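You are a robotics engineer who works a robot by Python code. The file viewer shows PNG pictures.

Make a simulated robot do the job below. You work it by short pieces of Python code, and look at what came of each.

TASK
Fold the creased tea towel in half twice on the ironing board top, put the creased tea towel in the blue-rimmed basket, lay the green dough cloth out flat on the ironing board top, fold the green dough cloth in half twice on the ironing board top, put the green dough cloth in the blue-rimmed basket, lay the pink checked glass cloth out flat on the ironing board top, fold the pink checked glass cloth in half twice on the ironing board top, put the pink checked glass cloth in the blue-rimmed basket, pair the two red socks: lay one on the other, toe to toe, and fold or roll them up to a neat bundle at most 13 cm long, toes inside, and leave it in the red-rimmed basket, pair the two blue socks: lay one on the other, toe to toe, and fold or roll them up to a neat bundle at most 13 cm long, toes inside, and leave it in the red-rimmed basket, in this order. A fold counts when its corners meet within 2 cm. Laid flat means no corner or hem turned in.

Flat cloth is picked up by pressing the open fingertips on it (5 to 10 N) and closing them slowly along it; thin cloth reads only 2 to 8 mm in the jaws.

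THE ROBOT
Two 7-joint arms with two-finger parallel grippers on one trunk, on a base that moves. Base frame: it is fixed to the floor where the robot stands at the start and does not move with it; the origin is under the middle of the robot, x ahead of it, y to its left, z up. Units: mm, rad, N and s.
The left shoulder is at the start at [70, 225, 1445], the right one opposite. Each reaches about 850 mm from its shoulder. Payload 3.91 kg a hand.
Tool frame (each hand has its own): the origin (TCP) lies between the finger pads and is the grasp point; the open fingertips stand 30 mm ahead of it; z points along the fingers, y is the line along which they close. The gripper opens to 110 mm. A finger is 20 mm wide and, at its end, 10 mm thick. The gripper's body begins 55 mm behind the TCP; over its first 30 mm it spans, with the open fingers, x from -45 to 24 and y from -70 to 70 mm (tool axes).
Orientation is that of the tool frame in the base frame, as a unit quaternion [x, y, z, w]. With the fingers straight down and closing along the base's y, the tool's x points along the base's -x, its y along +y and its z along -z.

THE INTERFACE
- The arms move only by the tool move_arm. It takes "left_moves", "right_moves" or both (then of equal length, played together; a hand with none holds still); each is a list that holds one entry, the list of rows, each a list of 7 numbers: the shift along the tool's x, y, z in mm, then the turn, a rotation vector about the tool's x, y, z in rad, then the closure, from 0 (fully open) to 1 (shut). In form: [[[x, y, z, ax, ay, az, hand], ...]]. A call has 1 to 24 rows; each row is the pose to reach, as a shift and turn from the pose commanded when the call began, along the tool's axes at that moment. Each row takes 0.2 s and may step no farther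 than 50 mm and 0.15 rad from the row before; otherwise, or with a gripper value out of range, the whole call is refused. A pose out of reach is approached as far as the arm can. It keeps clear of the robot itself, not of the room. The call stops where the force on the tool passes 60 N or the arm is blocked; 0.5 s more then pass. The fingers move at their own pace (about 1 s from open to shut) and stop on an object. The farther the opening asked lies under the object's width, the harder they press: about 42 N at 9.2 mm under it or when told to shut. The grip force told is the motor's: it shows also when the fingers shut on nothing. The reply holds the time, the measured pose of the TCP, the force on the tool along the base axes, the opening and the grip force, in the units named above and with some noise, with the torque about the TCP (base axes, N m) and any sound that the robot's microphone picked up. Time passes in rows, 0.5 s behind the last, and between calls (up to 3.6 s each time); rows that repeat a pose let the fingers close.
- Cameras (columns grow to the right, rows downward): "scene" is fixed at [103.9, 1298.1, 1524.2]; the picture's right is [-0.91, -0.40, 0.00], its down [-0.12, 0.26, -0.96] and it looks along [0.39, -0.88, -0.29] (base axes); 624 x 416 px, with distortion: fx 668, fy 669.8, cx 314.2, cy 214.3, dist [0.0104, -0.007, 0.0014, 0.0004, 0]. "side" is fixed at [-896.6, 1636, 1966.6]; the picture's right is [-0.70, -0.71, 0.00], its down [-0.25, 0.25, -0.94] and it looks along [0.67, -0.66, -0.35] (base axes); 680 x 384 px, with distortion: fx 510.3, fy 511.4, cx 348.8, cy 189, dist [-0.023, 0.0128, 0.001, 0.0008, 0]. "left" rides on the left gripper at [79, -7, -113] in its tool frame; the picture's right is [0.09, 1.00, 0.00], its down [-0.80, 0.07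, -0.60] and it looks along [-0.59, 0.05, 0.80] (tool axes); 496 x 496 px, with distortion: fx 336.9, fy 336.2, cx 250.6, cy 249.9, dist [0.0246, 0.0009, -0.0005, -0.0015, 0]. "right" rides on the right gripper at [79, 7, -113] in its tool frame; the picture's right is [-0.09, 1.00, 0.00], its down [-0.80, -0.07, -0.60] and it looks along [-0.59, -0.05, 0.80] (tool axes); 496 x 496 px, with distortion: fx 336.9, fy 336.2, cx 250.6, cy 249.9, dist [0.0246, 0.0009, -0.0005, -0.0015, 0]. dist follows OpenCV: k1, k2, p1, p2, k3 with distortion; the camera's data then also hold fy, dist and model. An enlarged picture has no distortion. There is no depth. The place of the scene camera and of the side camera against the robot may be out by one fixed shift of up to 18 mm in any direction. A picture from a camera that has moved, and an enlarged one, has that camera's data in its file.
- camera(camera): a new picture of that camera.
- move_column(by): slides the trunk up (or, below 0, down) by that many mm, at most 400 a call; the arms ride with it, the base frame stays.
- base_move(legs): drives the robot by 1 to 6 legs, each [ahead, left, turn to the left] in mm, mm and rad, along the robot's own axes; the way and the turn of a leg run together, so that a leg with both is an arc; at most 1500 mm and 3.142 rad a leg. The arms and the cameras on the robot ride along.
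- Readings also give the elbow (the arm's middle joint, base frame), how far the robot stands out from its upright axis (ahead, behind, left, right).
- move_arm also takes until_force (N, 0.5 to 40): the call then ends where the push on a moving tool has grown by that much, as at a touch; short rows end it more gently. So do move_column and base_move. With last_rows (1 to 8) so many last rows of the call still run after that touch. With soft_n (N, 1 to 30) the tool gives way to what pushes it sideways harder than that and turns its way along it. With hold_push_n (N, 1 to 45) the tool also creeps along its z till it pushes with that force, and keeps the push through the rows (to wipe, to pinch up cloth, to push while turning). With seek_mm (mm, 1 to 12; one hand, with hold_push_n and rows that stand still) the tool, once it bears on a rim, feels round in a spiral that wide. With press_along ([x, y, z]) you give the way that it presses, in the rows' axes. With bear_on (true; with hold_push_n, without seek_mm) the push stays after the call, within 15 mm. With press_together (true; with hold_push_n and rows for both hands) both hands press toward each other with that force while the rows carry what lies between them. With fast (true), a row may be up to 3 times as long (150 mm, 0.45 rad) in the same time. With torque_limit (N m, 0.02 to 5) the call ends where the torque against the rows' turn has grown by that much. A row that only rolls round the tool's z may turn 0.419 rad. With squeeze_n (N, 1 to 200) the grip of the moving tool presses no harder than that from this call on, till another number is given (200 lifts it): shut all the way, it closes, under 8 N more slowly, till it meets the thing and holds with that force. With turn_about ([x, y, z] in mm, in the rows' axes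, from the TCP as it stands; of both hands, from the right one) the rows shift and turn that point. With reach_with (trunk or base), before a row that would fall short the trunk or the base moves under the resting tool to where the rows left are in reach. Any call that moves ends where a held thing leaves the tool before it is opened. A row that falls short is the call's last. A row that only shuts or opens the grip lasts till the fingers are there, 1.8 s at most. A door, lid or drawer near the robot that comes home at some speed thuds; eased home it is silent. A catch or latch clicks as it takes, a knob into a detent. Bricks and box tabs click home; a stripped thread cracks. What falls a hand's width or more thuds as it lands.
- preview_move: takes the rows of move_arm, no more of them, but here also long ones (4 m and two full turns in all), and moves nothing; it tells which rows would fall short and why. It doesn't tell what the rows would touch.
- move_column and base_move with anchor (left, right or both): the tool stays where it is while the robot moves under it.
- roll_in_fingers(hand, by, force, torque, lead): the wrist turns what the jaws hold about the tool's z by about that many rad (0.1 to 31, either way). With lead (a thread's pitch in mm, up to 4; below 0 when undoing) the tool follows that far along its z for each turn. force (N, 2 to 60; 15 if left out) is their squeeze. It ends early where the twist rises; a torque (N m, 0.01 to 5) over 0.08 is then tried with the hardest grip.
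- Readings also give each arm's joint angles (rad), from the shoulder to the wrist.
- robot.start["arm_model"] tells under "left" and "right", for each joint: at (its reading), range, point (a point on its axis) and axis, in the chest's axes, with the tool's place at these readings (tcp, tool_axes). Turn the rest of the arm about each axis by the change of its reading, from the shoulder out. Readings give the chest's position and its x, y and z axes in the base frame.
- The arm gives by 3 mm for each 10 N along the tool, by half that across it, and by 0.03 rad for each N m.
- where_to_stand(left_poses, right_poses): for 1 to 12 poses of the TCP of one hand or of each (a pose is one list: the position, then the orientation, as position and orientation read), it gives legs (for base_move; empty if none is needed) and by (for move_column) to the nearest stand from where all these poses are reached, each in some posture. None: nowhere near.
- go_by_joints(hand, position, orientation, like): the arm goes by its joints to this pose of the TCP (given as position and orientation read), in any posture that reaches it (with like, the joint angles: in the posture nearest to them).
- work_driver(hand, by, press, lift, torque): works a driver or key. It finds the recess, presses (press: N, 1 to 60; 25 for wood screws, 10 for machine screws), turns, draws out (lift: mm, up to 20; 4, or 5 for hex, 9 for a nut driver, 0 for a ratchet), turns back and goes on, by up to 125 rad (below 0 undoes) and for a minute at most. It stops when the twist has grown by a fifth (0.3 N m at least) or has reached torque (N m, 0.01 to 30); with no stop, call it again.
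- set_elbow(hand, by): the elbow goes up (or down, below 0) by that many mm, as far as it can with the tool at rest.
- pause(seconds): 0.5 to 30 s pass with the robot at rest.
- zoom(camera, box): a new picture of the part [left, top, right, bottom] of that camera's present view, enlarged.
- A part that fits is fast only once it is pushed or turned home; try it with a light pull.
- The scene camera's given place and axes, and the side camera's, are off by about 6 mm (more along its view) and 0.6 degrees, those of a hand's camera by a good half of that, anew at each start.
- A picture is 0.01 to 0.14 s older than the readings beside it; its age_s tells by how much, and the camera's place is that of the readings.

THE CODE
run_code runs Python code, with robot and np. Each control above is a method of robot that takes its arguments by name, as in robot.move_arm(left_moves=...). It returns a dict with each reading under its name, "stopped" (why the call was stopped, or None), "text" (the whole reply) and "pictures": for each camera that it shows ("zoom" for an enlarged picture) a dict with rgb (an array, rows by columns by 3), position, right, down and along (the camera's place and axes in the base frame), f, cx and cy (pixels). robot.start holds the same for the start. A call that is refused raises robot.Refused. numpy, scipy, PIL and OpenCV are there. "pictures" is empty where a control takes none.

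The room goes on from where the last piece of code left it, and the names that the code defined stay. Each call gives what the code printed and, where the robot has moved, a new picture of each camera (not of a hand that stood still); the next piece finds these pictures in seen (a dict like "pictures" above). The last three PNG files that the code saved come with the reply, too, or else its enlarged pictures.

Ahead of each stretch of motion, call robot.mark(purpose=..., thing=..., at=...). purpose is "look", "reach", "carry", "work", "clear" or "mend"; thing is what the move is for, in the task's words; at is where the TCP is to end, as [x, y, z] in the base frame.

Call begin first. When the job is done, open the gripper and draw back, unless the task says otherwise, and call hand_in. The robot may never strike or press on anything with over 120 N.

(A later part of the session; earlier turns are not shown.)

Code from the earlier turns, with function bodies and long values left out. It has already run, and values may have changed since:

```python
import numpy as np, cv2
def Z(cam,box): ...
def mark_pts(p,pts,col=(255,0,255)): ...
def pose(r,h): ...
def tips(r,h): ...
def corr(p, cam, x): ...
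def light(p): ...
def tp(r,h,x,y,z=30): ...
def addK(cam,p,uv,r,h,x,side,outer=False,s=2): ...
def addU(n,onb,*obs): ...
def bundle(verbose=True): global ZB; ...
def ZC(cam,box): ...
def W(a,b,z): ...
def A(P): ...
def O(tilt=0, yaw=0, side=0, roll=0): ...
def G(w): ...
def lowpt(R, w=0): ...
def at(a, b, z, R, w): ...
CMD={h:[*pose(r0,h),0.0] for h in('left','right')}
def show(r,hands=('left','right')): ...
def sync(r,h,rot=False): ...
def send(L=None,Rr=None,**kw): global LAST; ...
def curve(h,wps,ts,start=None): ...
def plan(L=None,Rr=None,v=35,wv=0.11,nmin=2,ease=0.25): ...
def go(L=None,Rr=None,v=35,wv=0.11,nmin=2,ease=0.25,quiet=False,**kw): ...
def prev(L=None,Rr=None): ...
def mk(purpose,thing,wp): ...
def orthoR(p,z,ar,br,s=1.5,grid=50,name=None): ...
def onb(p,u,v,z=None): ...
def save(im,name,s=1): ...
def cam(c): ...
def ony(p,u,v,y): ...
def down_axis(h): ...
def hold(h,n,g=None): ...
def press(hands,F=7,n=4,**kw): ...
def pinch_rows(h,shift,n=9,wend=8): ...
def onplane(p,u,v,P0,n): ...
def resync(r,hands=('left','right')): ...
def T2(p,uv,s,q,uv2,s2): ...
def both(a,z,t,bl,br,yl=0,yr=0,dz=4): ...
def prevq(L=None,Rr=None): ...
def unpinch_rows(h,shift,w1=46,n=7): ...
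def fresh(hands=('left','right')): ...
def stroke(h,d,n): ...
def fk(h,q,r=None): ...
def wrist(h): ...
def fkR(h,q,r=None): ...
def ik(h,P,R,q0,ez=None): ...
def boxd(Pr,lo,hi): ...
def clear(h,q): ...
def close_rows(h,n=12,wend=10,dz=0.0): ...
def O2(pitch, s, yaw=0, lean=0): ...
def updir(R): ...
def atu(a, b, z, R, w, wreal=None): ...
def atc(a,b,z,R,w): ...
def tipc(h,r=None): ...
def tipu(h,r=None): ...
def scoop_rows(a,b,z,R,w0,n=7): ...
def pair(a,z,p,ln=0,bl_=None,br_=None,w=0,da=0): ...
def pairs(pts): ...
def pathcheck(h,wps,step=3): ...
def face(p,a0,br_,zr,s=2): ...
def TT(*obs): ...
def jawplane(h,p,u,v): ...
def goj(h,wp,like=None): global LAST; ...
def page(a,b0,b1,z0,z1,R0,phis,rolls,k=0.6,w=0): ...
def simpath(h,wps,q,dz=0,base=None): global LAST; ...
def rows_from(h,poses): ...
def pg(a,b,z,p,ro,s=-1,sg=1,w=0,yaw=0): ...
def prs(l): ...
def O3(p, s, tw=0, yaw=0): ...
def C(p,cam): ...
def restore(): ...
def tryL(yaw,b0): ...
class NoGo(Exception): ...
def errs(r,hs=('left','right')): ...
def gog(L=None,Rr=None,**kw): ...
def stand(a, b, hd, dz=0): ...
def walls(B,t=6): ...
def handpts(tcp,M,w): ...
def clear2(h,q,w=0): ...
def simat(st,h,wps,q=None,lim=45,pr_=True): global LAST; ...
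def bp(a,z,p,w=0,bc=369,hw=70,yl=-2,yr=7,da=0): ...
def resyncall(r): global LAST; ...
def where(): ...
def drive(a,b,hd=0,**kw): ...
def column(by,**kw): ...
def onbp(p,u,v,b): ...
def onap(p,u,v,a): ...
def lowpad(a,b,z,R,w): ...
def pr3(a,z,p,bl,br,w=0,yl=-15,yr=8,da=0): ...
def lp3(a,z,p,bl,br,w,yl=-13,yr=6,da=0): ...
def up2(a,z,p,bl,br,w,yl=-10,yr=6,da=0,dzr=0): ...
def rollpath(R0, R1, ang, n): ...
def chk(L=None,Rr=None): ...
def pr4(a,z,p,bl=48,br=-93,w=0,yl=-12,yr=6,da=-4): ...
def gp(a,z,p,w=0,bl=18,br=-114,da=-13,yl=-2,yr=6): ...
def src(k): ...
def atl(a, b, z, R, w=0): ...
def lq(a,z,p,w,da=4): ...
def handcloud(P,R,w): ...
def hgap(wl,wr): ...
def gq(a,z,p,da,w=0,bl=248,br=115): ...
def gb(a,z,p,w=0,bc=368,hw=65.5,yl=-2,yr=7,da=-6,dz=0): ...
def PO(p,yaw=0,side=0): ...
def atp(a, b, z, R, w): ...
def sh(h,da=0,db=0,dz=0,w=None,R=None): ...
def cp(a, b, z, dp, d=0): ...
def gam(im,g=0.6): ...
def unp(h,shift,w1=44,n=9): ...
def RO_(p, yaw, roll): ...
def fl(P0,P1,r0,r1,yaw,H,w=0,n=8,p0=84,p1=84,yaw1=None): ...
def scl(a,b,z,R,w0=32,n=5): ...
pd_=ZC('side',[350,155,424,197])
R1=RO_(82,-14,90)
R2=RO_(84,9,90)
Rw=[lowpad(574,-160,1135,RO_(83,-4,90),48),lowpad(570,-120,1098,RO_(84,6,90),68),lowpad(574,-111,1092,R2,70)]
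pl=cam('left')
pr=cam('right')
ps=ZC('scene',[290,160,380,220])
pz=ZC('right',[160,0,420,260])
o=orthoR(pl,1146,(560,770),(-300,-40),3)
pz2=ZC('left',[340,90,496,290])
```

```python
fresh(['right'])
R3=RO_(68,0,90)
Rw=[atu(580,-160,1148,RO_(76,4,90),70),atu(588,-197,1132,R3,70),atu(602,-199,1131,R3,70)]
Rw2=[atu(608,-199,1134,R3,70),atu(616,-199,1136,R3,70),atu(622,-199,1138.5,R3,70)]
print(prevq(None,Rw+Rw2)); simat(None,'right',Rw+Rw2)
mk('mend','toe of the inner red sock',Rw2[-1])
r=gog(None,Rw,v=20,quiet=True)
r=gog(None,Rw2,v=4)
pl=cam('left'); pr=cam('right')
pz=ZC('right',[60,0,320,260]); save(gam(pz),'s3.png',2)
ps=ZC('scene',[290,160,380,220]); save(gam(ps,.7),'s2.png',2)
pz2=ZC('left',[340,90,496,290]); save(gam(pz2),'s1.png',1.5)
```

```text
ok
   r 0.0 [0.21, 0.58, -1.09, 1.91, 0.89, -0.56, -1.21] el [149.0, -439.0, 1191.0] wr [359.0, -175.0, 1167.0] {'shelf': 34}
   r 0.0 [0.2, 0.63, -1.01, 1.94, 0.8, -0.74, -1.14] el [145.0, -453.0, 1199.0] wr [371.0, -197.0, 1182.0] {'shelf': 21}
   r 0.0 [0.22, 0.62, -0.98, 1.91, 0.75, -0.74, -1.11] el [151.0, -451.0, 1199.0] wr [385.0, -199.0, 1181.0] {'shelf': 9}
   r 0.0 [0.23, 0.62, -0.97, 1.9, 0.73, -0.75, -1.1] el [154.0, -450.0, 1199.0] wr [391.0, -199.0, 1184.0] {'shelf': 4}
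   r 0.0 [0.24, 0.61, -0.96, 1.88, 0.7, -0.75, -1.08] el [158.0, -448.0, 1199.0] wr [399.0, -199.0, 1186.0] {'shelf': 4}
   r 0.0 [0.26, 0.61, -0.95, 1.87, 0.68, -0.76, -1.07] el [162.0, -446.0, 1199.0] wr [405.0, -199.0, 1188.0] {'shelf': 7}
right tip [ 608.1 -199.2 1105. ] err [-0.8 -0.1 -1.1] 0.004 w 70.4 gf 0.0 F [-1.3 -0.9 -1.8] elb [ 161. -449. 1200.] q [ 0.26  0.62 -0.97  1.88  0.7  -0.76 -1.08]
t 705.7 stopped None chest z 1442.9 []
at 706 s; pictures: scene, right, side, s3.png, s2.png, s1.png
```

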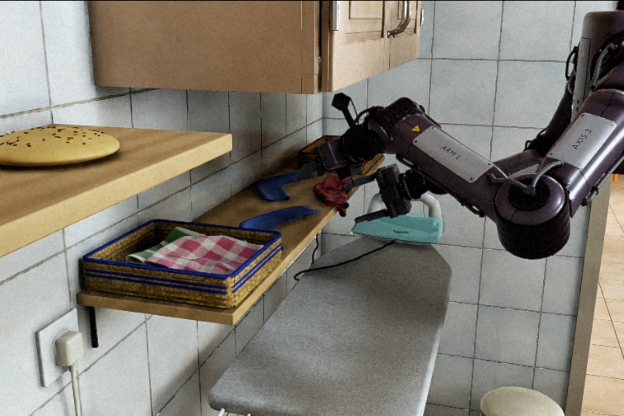

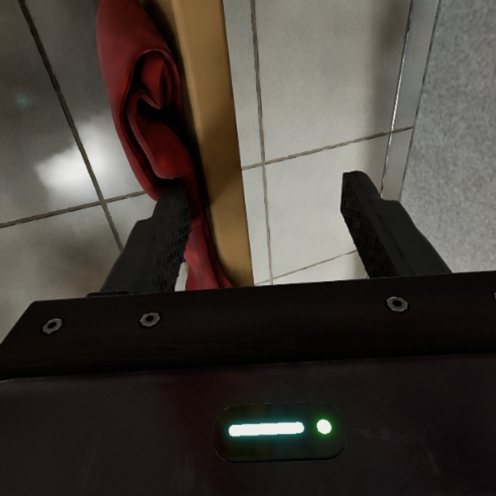

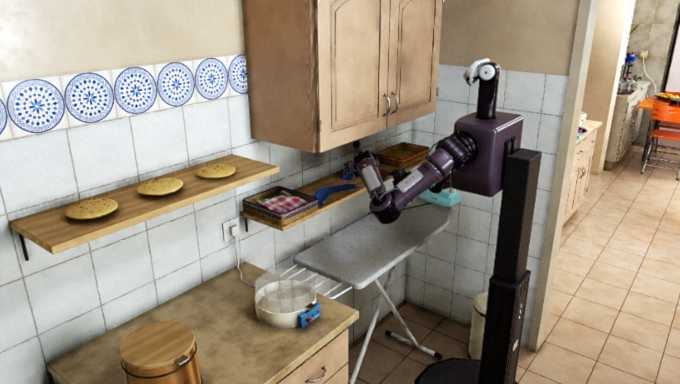

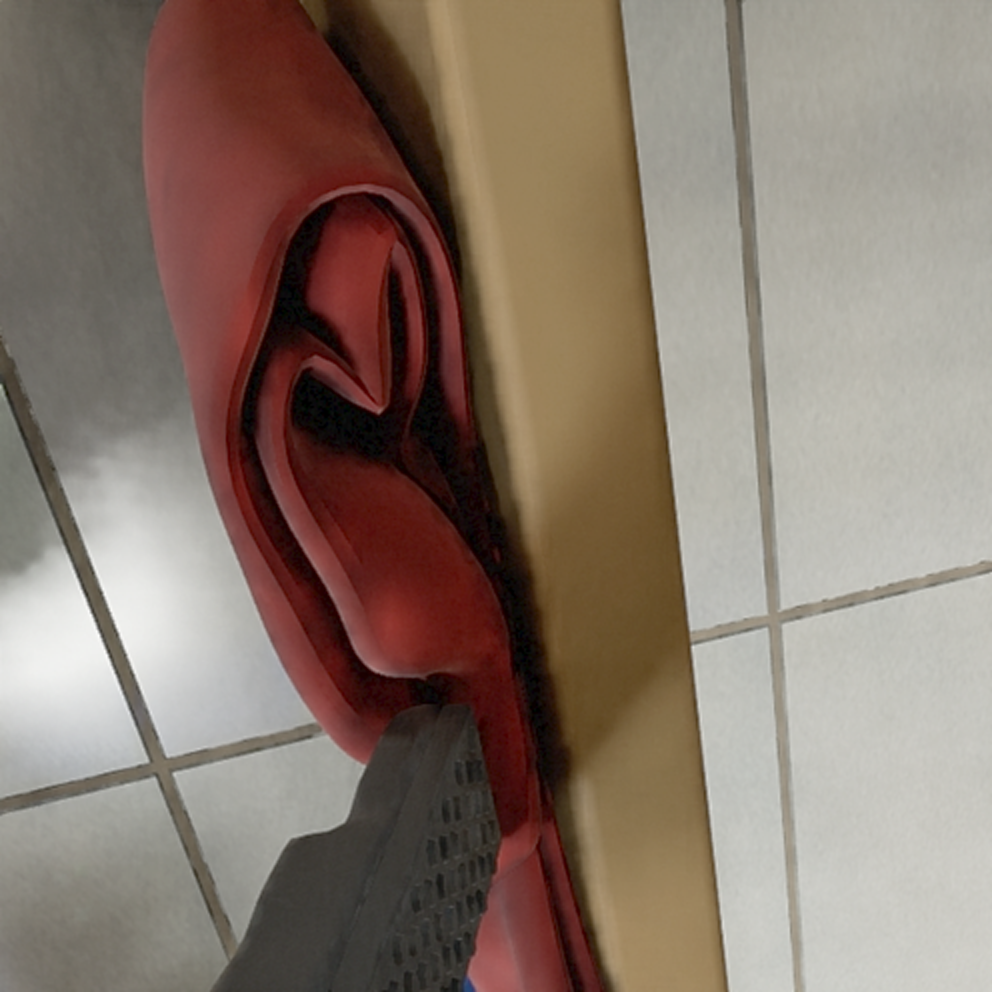

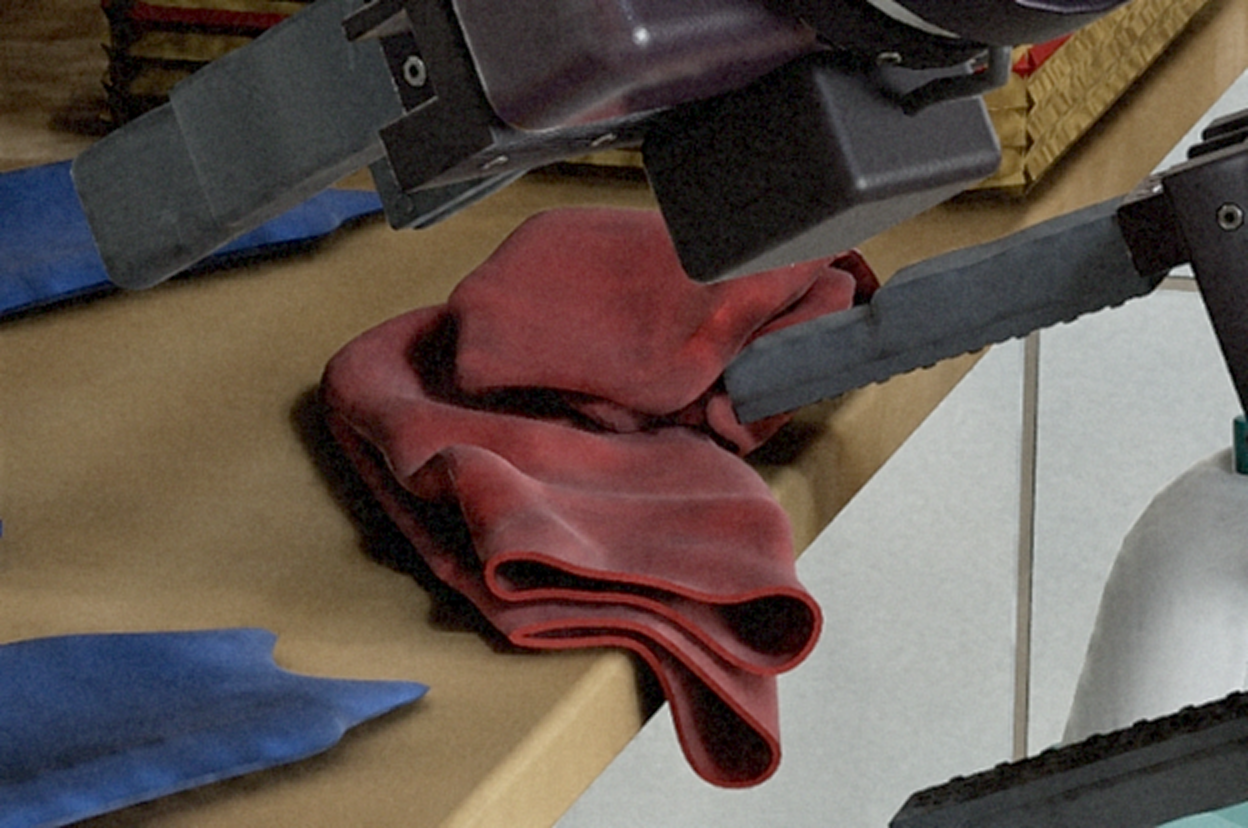

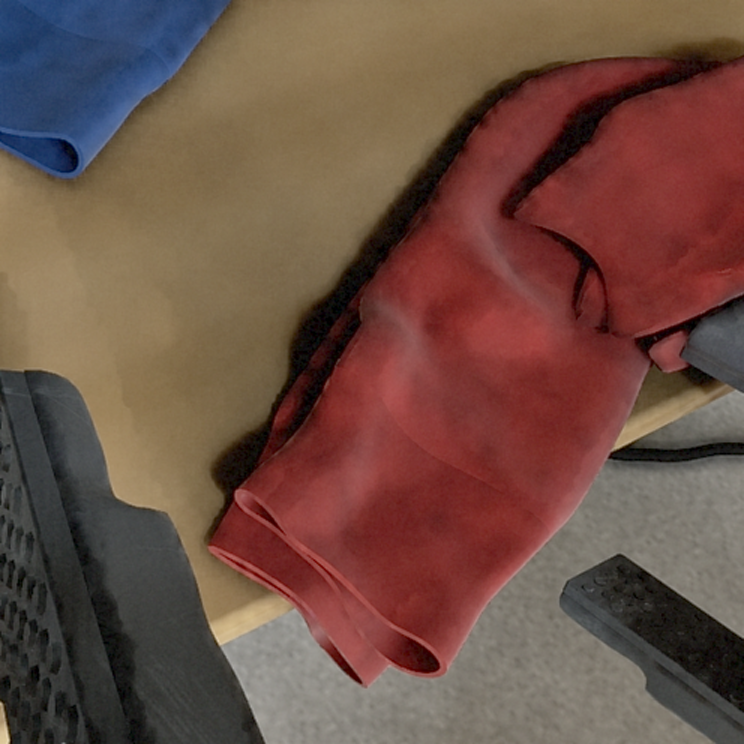

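```python
Rw=[atu(626,-199,1143,R3,70),atu(630,-199,1148,R3,70)]
r=gog(None,Rw,v=3,quiet=True)
Rw=[atu(615,-199,1154,R3,70),atu(590,-190,1160,RO_(73,2,90),70),lowpad(570,-140,1094,RO_(82,7,90),70),lowpad(576,-112,1092,R2,70)]
mk('reach','cuffs of the red socks',Rw[-1])
r=gog(None,Rw,v=18)
pl=cam('left'); pr=cam('right')
ps=ZC('scene',[290,160,380,220]); save(gam(ps,.7),'s2.png',2)
pz2=ZC('left',[340,90,496,290]); save(gam(pz2),'s1.png',1.5)
```

```text
right tip [ 578.7 -111.2 1126.2] err [-0.9  0.3 -0.6] 0.001 w 70.4 gf 0.0 F [-2.5 -1.5 -1.3] elb [ 158. -415. 1180.] q [ 0.24  0.49 -1.15  1.82  0.9  -0.38 -1.23]
t 709.1 stopped None chest z 1442.9 []
at 709 s; pictures: scene, right, side, s2.png, s1.png
```

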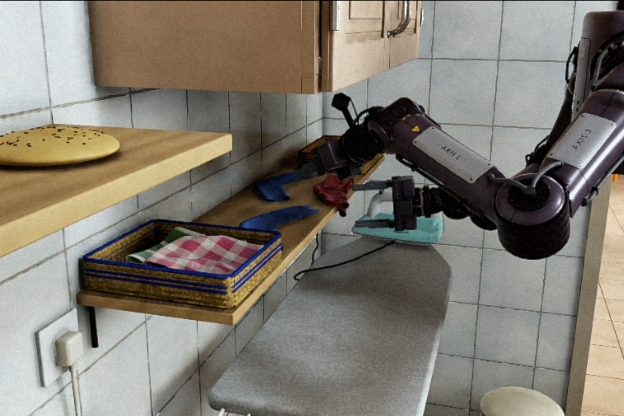

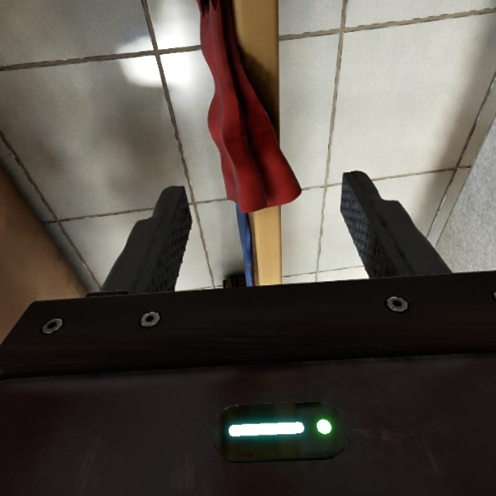

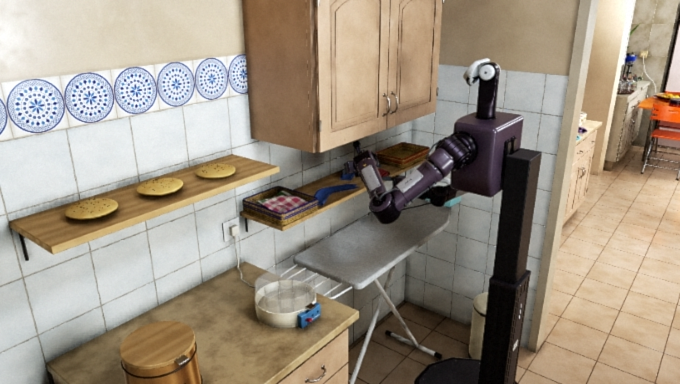

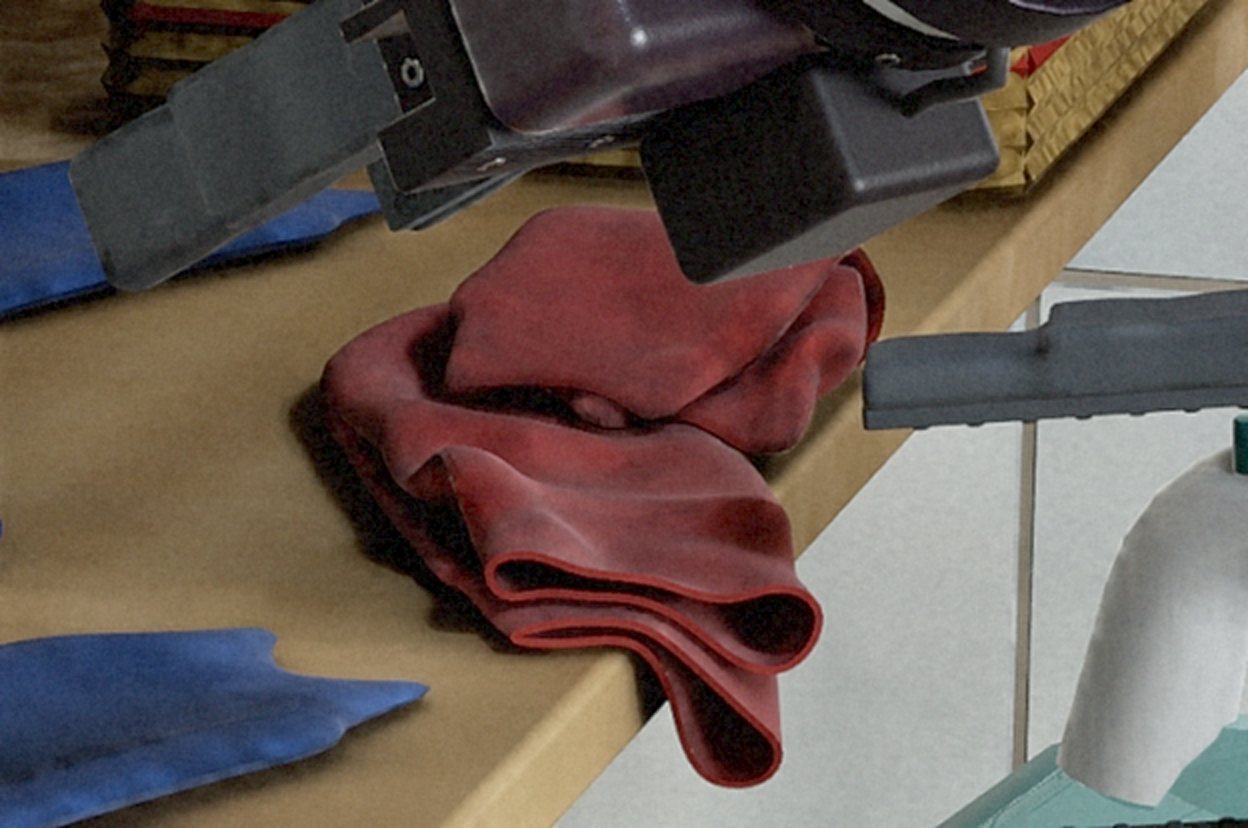

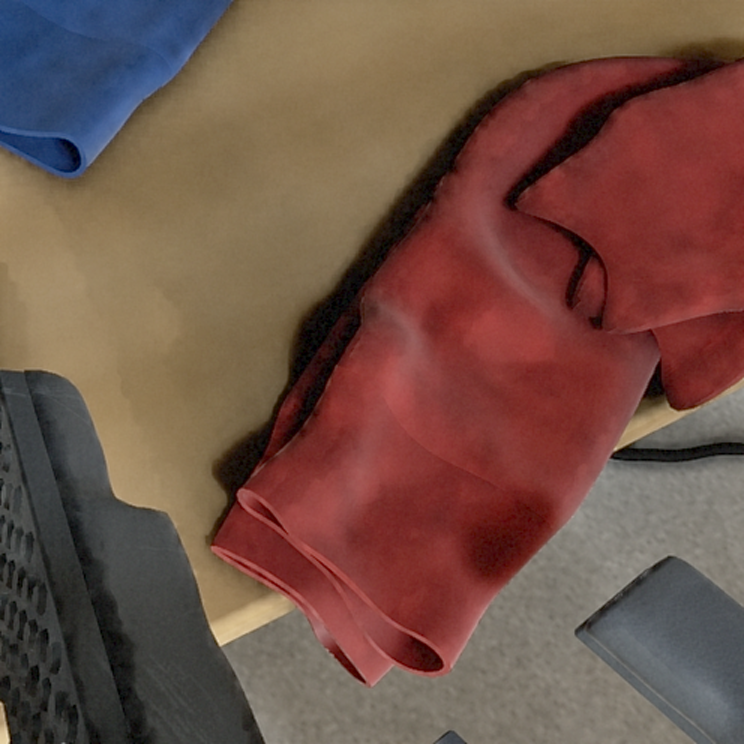

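```python
pz2=ZC('left',[425,125,496,215]); save(gam(pz2,.55),'s1.png',2)
ps=ZC('scene',[315,172,363,204]); save(gam(ps,.6),'s2.png',2)
```

```text
at 709 s; pictures: s1.png, s2.png
```

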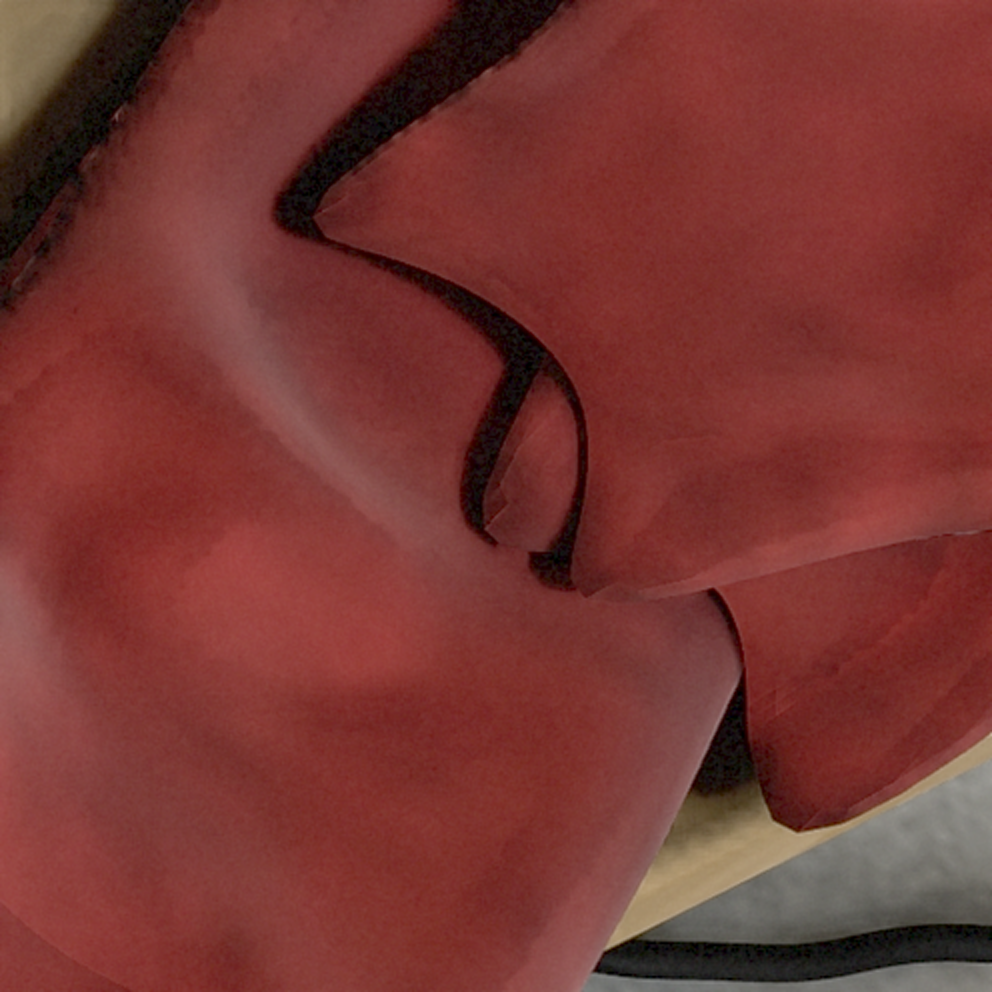

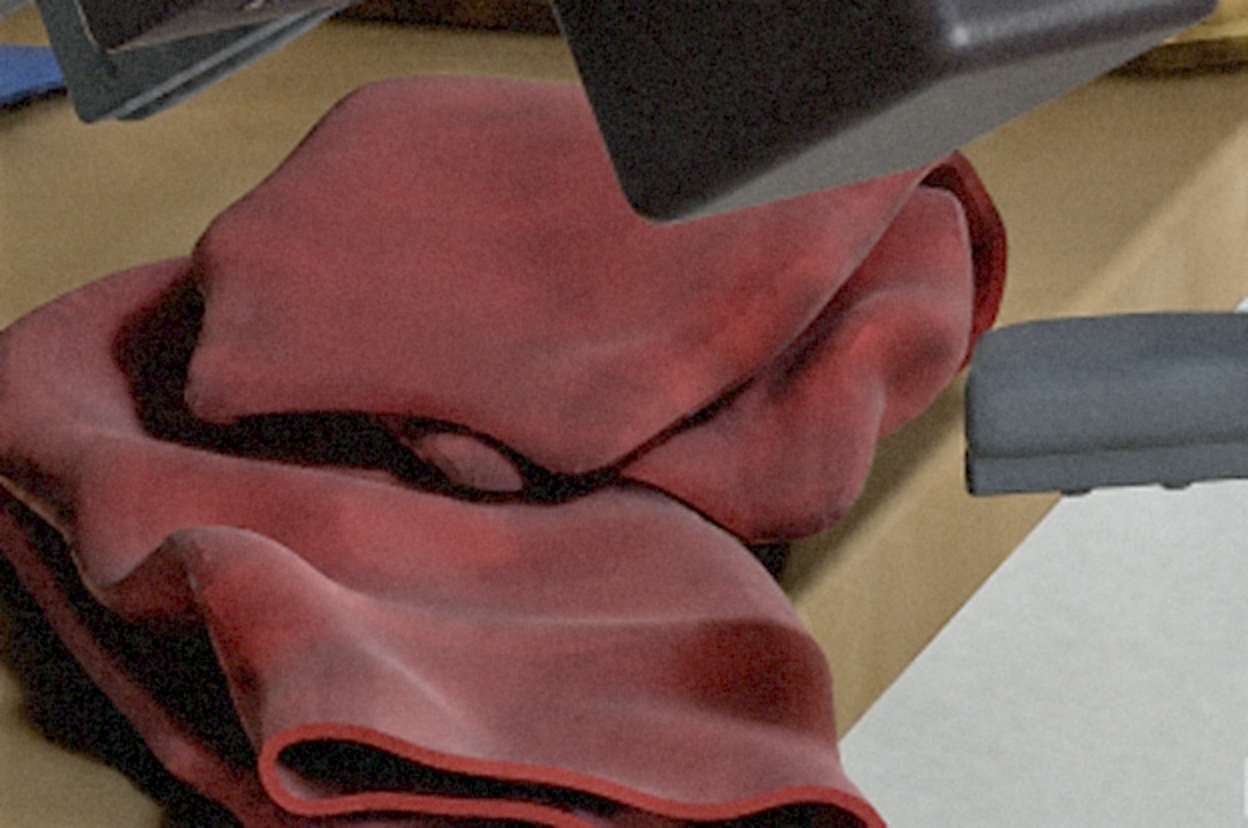

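```python
o1=TT((ps,205/2,418/2),(pz2,316/2,218/2)); o2=TT((ps,580/2,472/2),(pz2,588/2,594/2))
i1=TT((ps,490/2,490/2),(pz2,487/2,527/2)); i2=TT((ps,790/2,540/2),(pz2,800/2,830/2))
print(o1,o2,i1,i2); print(np.linalg.norm(o1[0]-i1[0]),np.linalg.norm(o2[0]-i2[0]))
print('shoulder far',TT((ps,200/2,245/2),(pz2,565/2,0)))
```

```text
(array([ 667.8, -177.6, 1145. ]), [0.7, 0.7]) (array([ 632.8, -176.2, 1142.9]), [0.4, 0.4]) (array([ 641. , -175.3, 1140.8]), [0.7, 0.7]) (array([ 613.3, -183. , 1136.6]), [1.5, 1.5])
27.224437551582177 21.59120191189
shoulder far (array([ 672.6, -197.4, 1155.7]), [0.3, 0.3])
at 709 s; pictures: none, as the robot has not moved
```

```python
fresh(['right'])
R4=RO_(52,0,90)
Rw=[atu(600,-172,1178,RO_(68,3,90),98),atu(660,-203,1176,RO_(55,0,90),105),atu(686,-203,1160,R4,105),atu(686,-203,1145,R4,105)]
Rw2=[atu(662,-203,1145,R4,105)]
print(prevq(None,Rw+Rw2),[hgap(CMD['left'],x) for x in Rw]); simat(None,'right',Rw+Rw2)
mk('mend','toe of the outer red sock',Rw2[-1])
r=gog(None,Rw,v=22,quiet=True)
r=gog(None,Rw2,v=5)
ps=ZC('scene',[305,166,371,210]); save(gam(ps,.6),'s2.png',2)
pz2=ZC('left',[400,110,496,240]); save(gam(pz2),'s1.png',1.5)
```

```text
ok [136, 154, 151, 152]
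   r 0.0 [0.23, 0.6, -0.97, 2.0, 0.74, -0.81, -1.19] el [155.0, -446.0, 1196.0] wr [378.0, -184.0, 1215.0] {}
   r 0.0 [0.2, 0.39, -0.56, 1.91, 0.27, -1.06, -1.15] el [159.0, -394.0, 1171.0] wr [450.0, -203.0, 1259.0] {'shelf': 27}
   r 0.0 [0.25, 0.31, -0.5, 1.79, 0.17, -1.07, -1.14] el [174.0, -371.0, 1168.0] wr [480.0, -203.0, 1254.0] {'shelf': 28}
   r 0.0 [0.24, 0.31, -0.51, 1.76, 0.18, -1.03, -1.14] el [171.0, -372.0, 1167.0] wr [480.0, -203.0, 1239.0] {'shelf': 13}
   r 0.0 [0.19, 0.36, -0.54, 1.85, 0.23, -1.05, -1.14] el [155.0, -385.0, 1167.0] wr [456.0, -203.0, 1239.0] {'shelf': 13}
right tip [ 629.7 -203.9 1103.5] err [ 0.1 -0.8 -0.1] 0.003 w 104.5 gf 0.0 F [-0.7 -0.5 -2. ] elb [ 169. -420. 1186.] q [ 0.26  0.49 -0.64  1.87  0.13 -1.07 -0.91]
t 712.9 stopped None chest z 1443.7 []
at 713 s; pictures: scene, right, side, s2.png, s1.png
```

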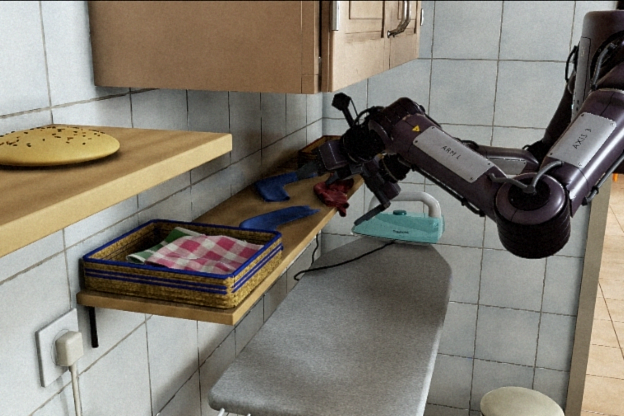

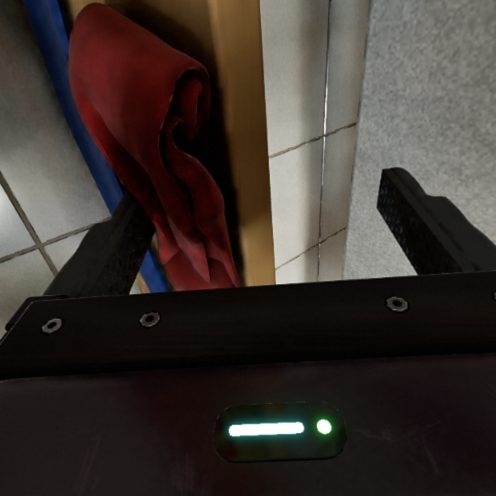

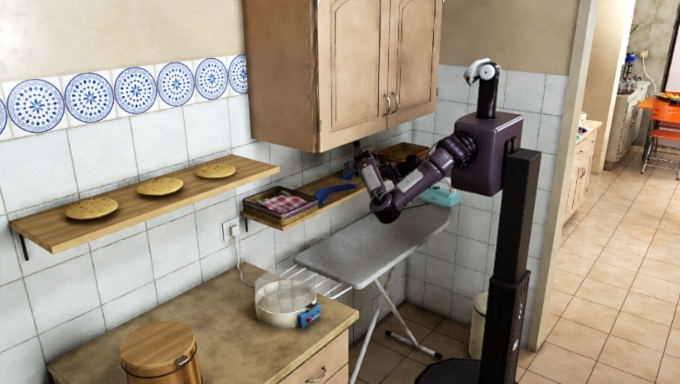

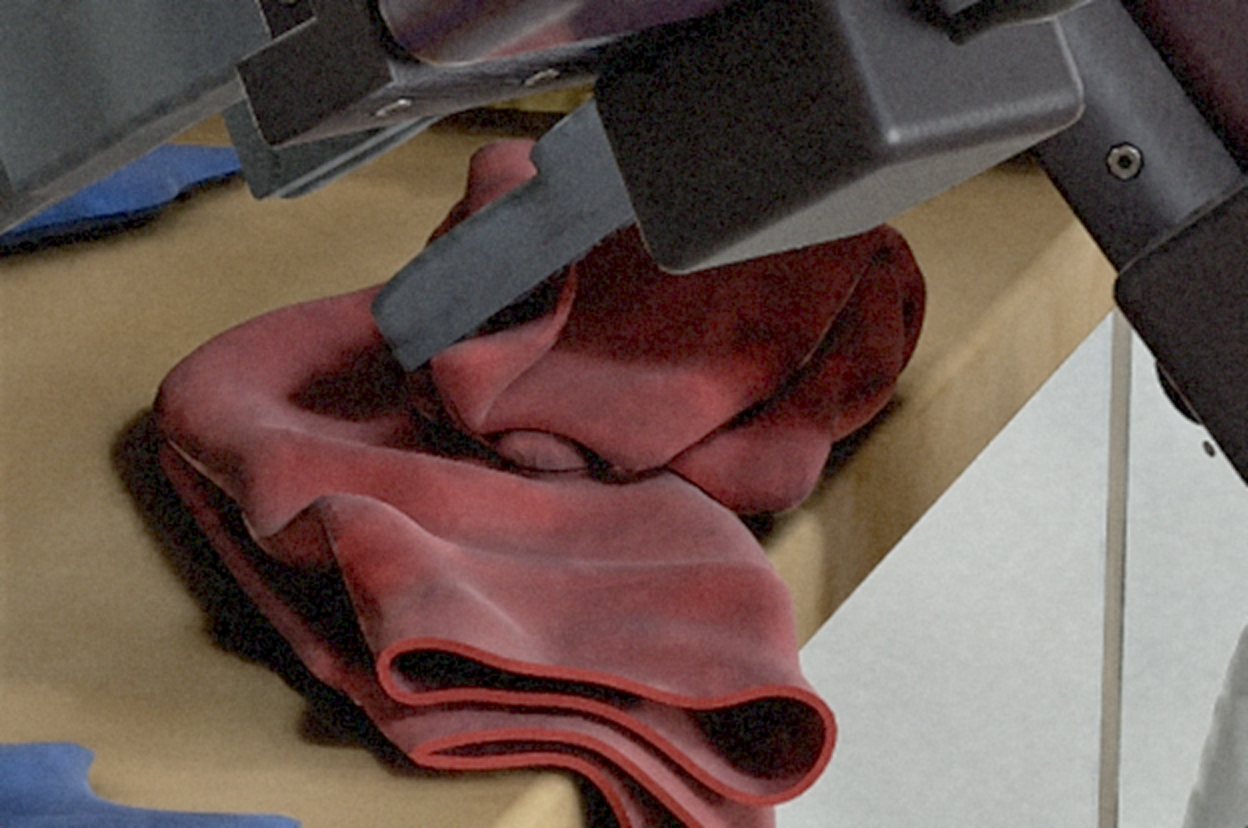

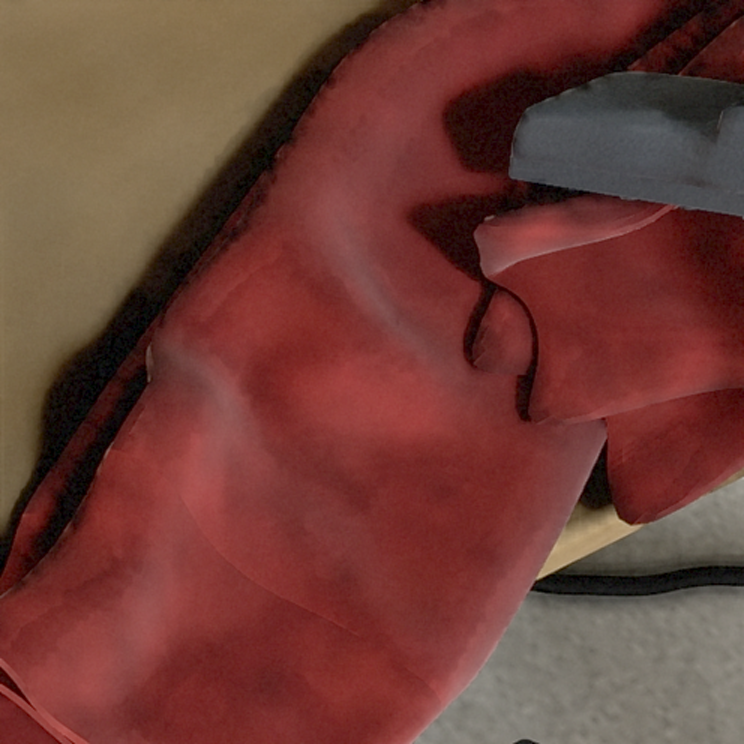

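```python
Rw=[atu(676,-203,1158,R4,105),atu(668,-201,1172,R4,105),atu(652,-199,1165,R4,105),atu(650,-198,1143,R4,105)]
mk('mend','toe of the outer red sock',atu(634,-198,1143,R4,105))
r=gog(None,Rw,v=10,quiet=True)
pzA=ZC('left',[400,110,496,240])
r=gog(None,[atu(635,-198,1142.5,R4,105)],v=4)
ps=ZC('scene',[305,166,371,210]); save(gam(ps,.6),'s2.png',2)
pz2=ZC('left',[400,110,496,240]); save(gam(np.hstack([pzA['rgb'],pz2['rgb']])),'s1.png',1.5)
```

```text
right tip [ 603.1 -198.5 1100.8] err [ 0.4 -0.5 -0.3] 0.001 w 104.5 gf 0.4 F [-0.6 -1.5 -2.3] elb [ 159. -434. 1191.] q [ 0.22  0.55 -0.71  1.94  0.23 -1.09 -0.91]
t 716.5 stopped None chest z 1443.4 []
at 716 s; pictures: scene, right, side, s2.png, s1.png
```

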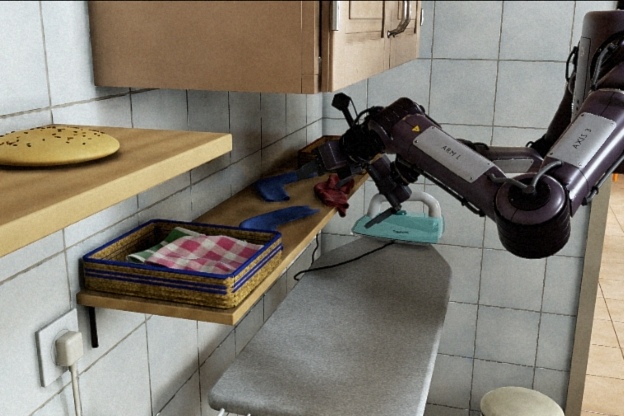

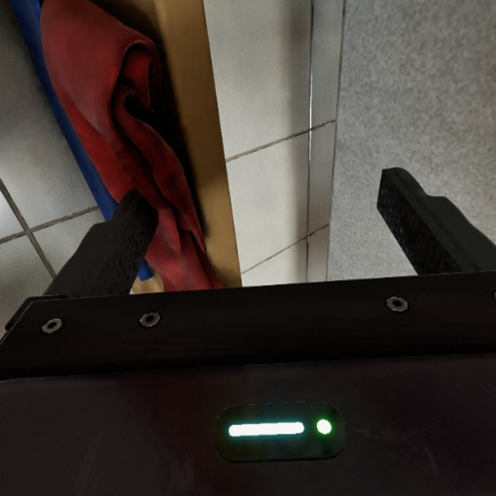

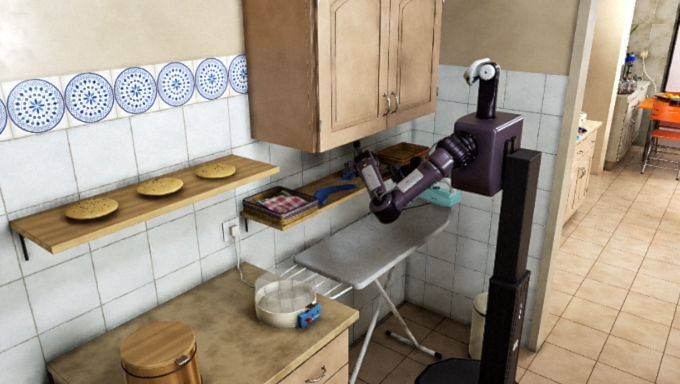

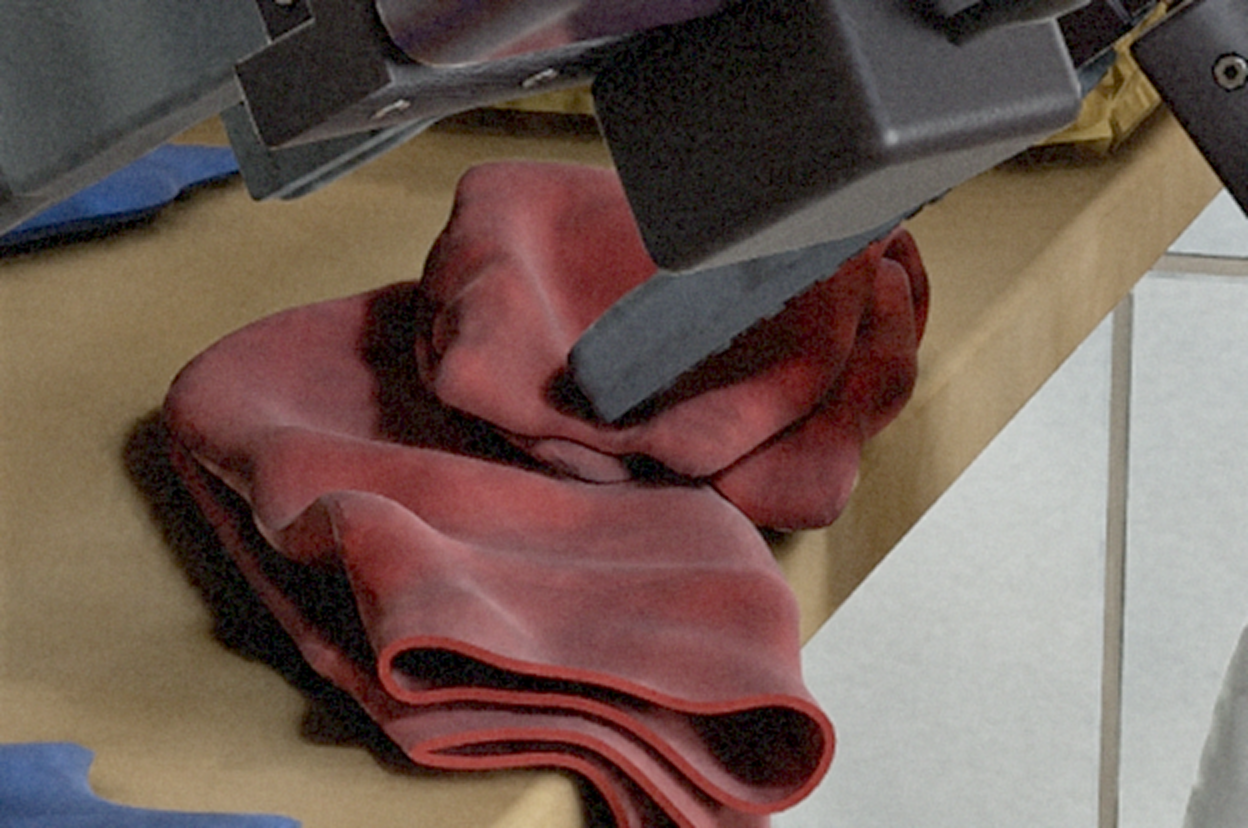

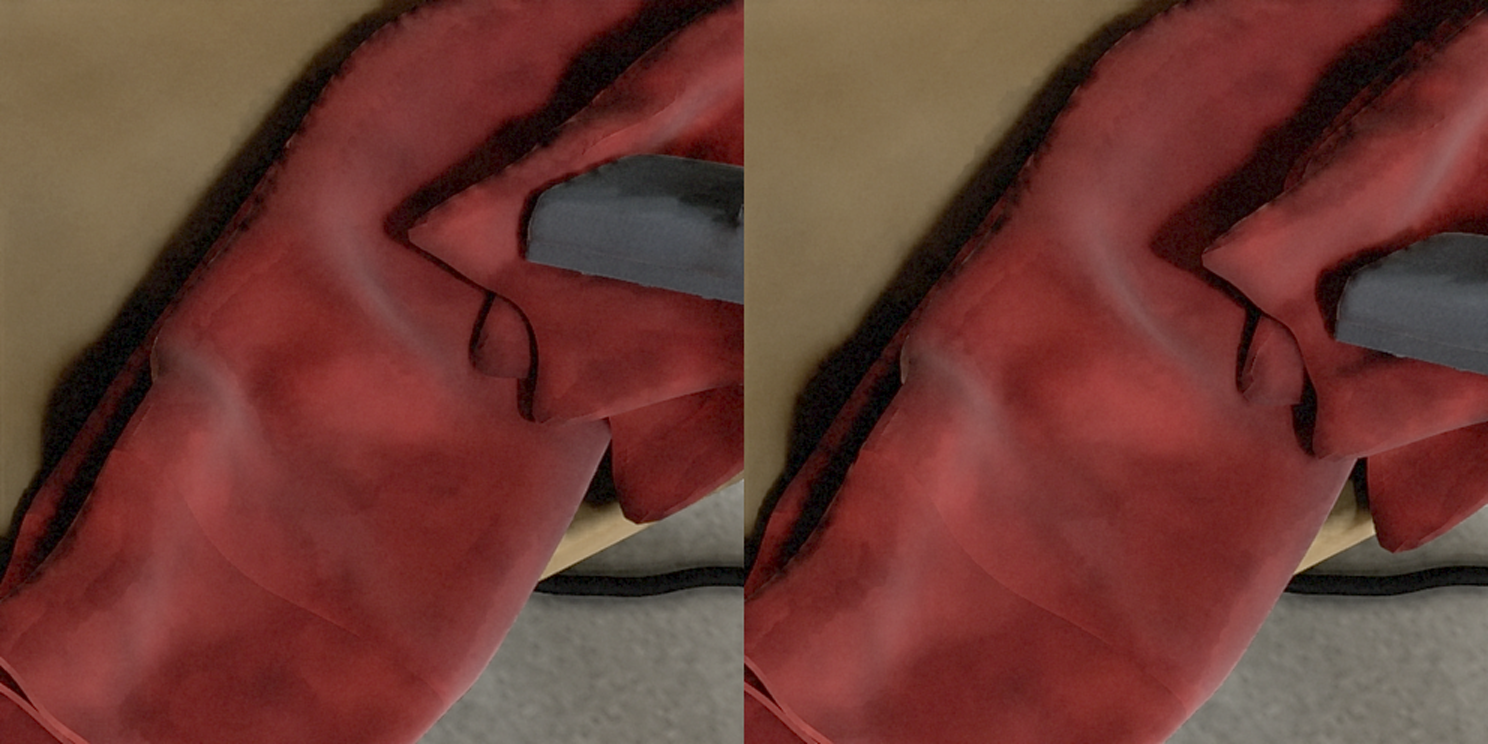

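```python
mk('mend','toes of the red socks',atu(657,-198,1141,R4,105))
r=gog(None,[atu(636,-198,1140.5,R4,105),atu(657,-198,1140.5,R4,105)],v=4)
ps=ZC('scene',[305,166,371,210]); save(gam(ps,.6),'s2.png',2)
pz2=ZC('left',[400,110,496,240]); save(gam(pz2),'s1.png',1.5)
```

```text
right tip [ 624.6 -198.4 1098.6] err [-0.1 -0.3 -0.5] 0.003 w 104.5 gf 0.2 F [-1.7 -1.6 -0.8] elb [ 170. -423. 1187.] q [ 0.26  0.5  -0.68  1.87  0.17 -1.07 -0.91]
t 718.3 stopped None chest z 1443.5 []
at 719 s; pictures: scene, right, side, s2.png, s1.png
```

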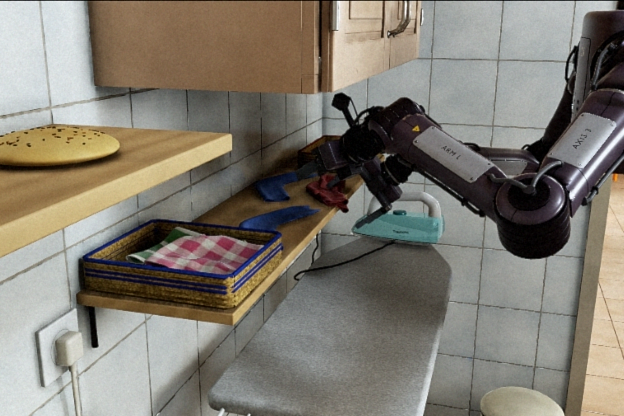

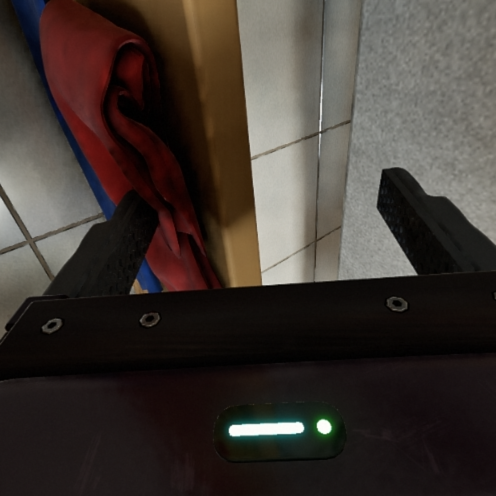

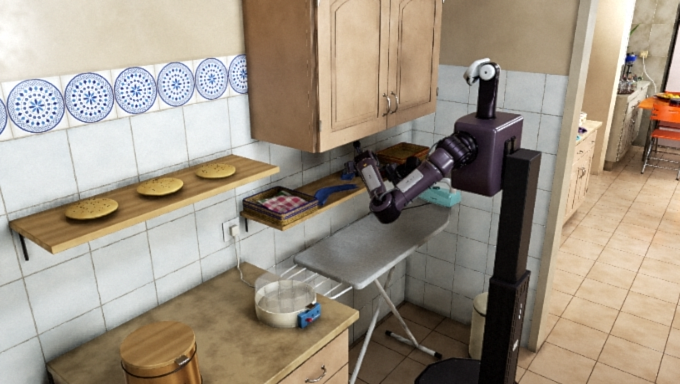

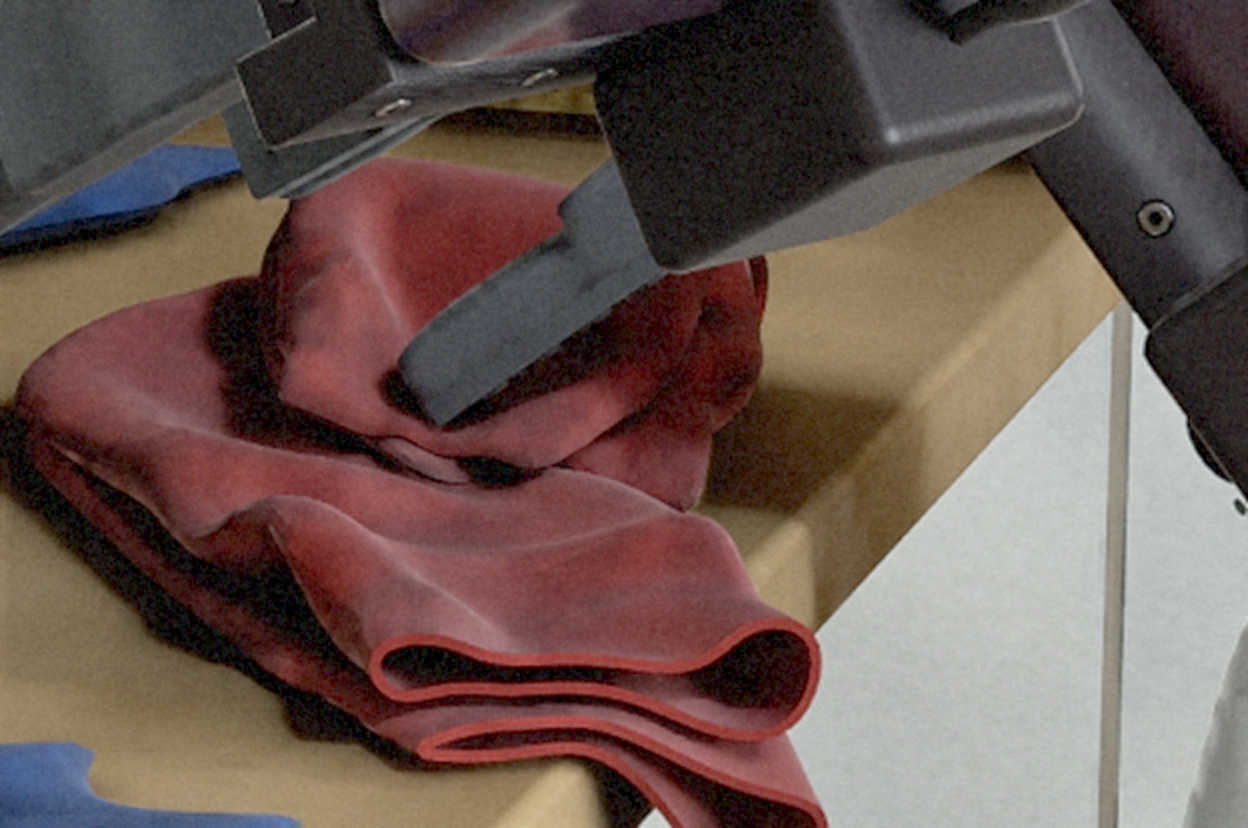

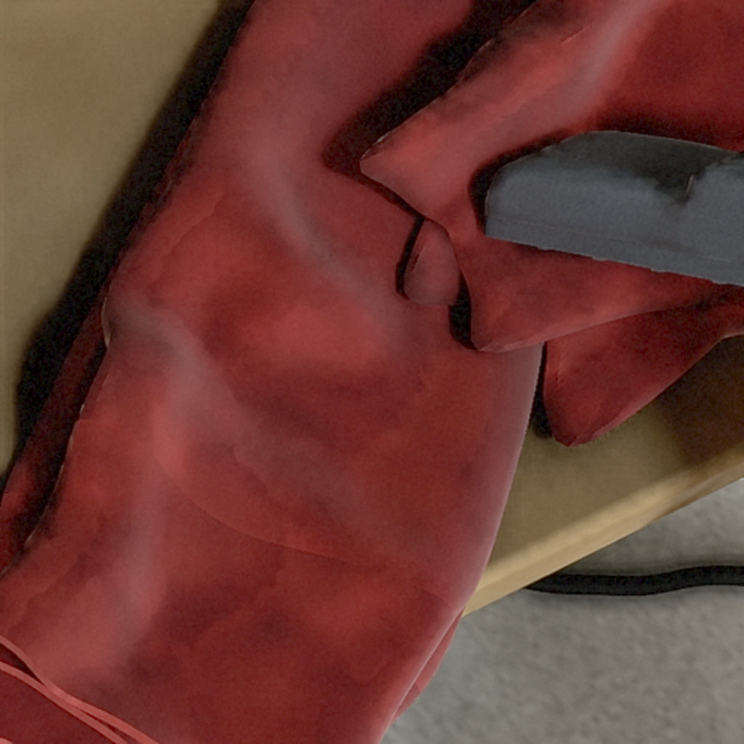

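```python
mk('mend','toe of the inner red sock',lowpad(590,-215,1110,RO_(84,-5,90),60))
r=gog(None,[atu(625,-216,1140,R4,105)],v=6,quiet=True)
R5=RO_(84,-5,90)
Rw=[atu(622,-216,1162,RO_(56,0,90),100),atu(595,-217,1178,RO_(72,-3,90),80),lowpad(578,-216,1108,R5,66)]
r=gog(None,Rw,v=18)
ps=ZC('scene',[305,166,377,214]); save(gam(ps,.6),'s2.png',2)
pz2=ZC('left',[360,110,496,290]); save(gam(pz2),'s1.png',1.5)
pz=ZC('right',[130,0,390,260]); save(gam(pz),'s3.png',2)
```

```text
right tip [ 581.2 -217.1 1140.5] err [-0.2 -0.8 -0.5] 0.004 w 66.4 gf 0.0 F [-1.9 -0.1  0.2] elb [ 153. -448. 1197.] q [ 0.23  0.61 -1.13  1.88  1.12 -0.47 -1.24]
t 722.4 stopped None chest z 1443.5 []
at 722 s; pictures: scene, right, side, s2.png, s1.png, s3.png
```

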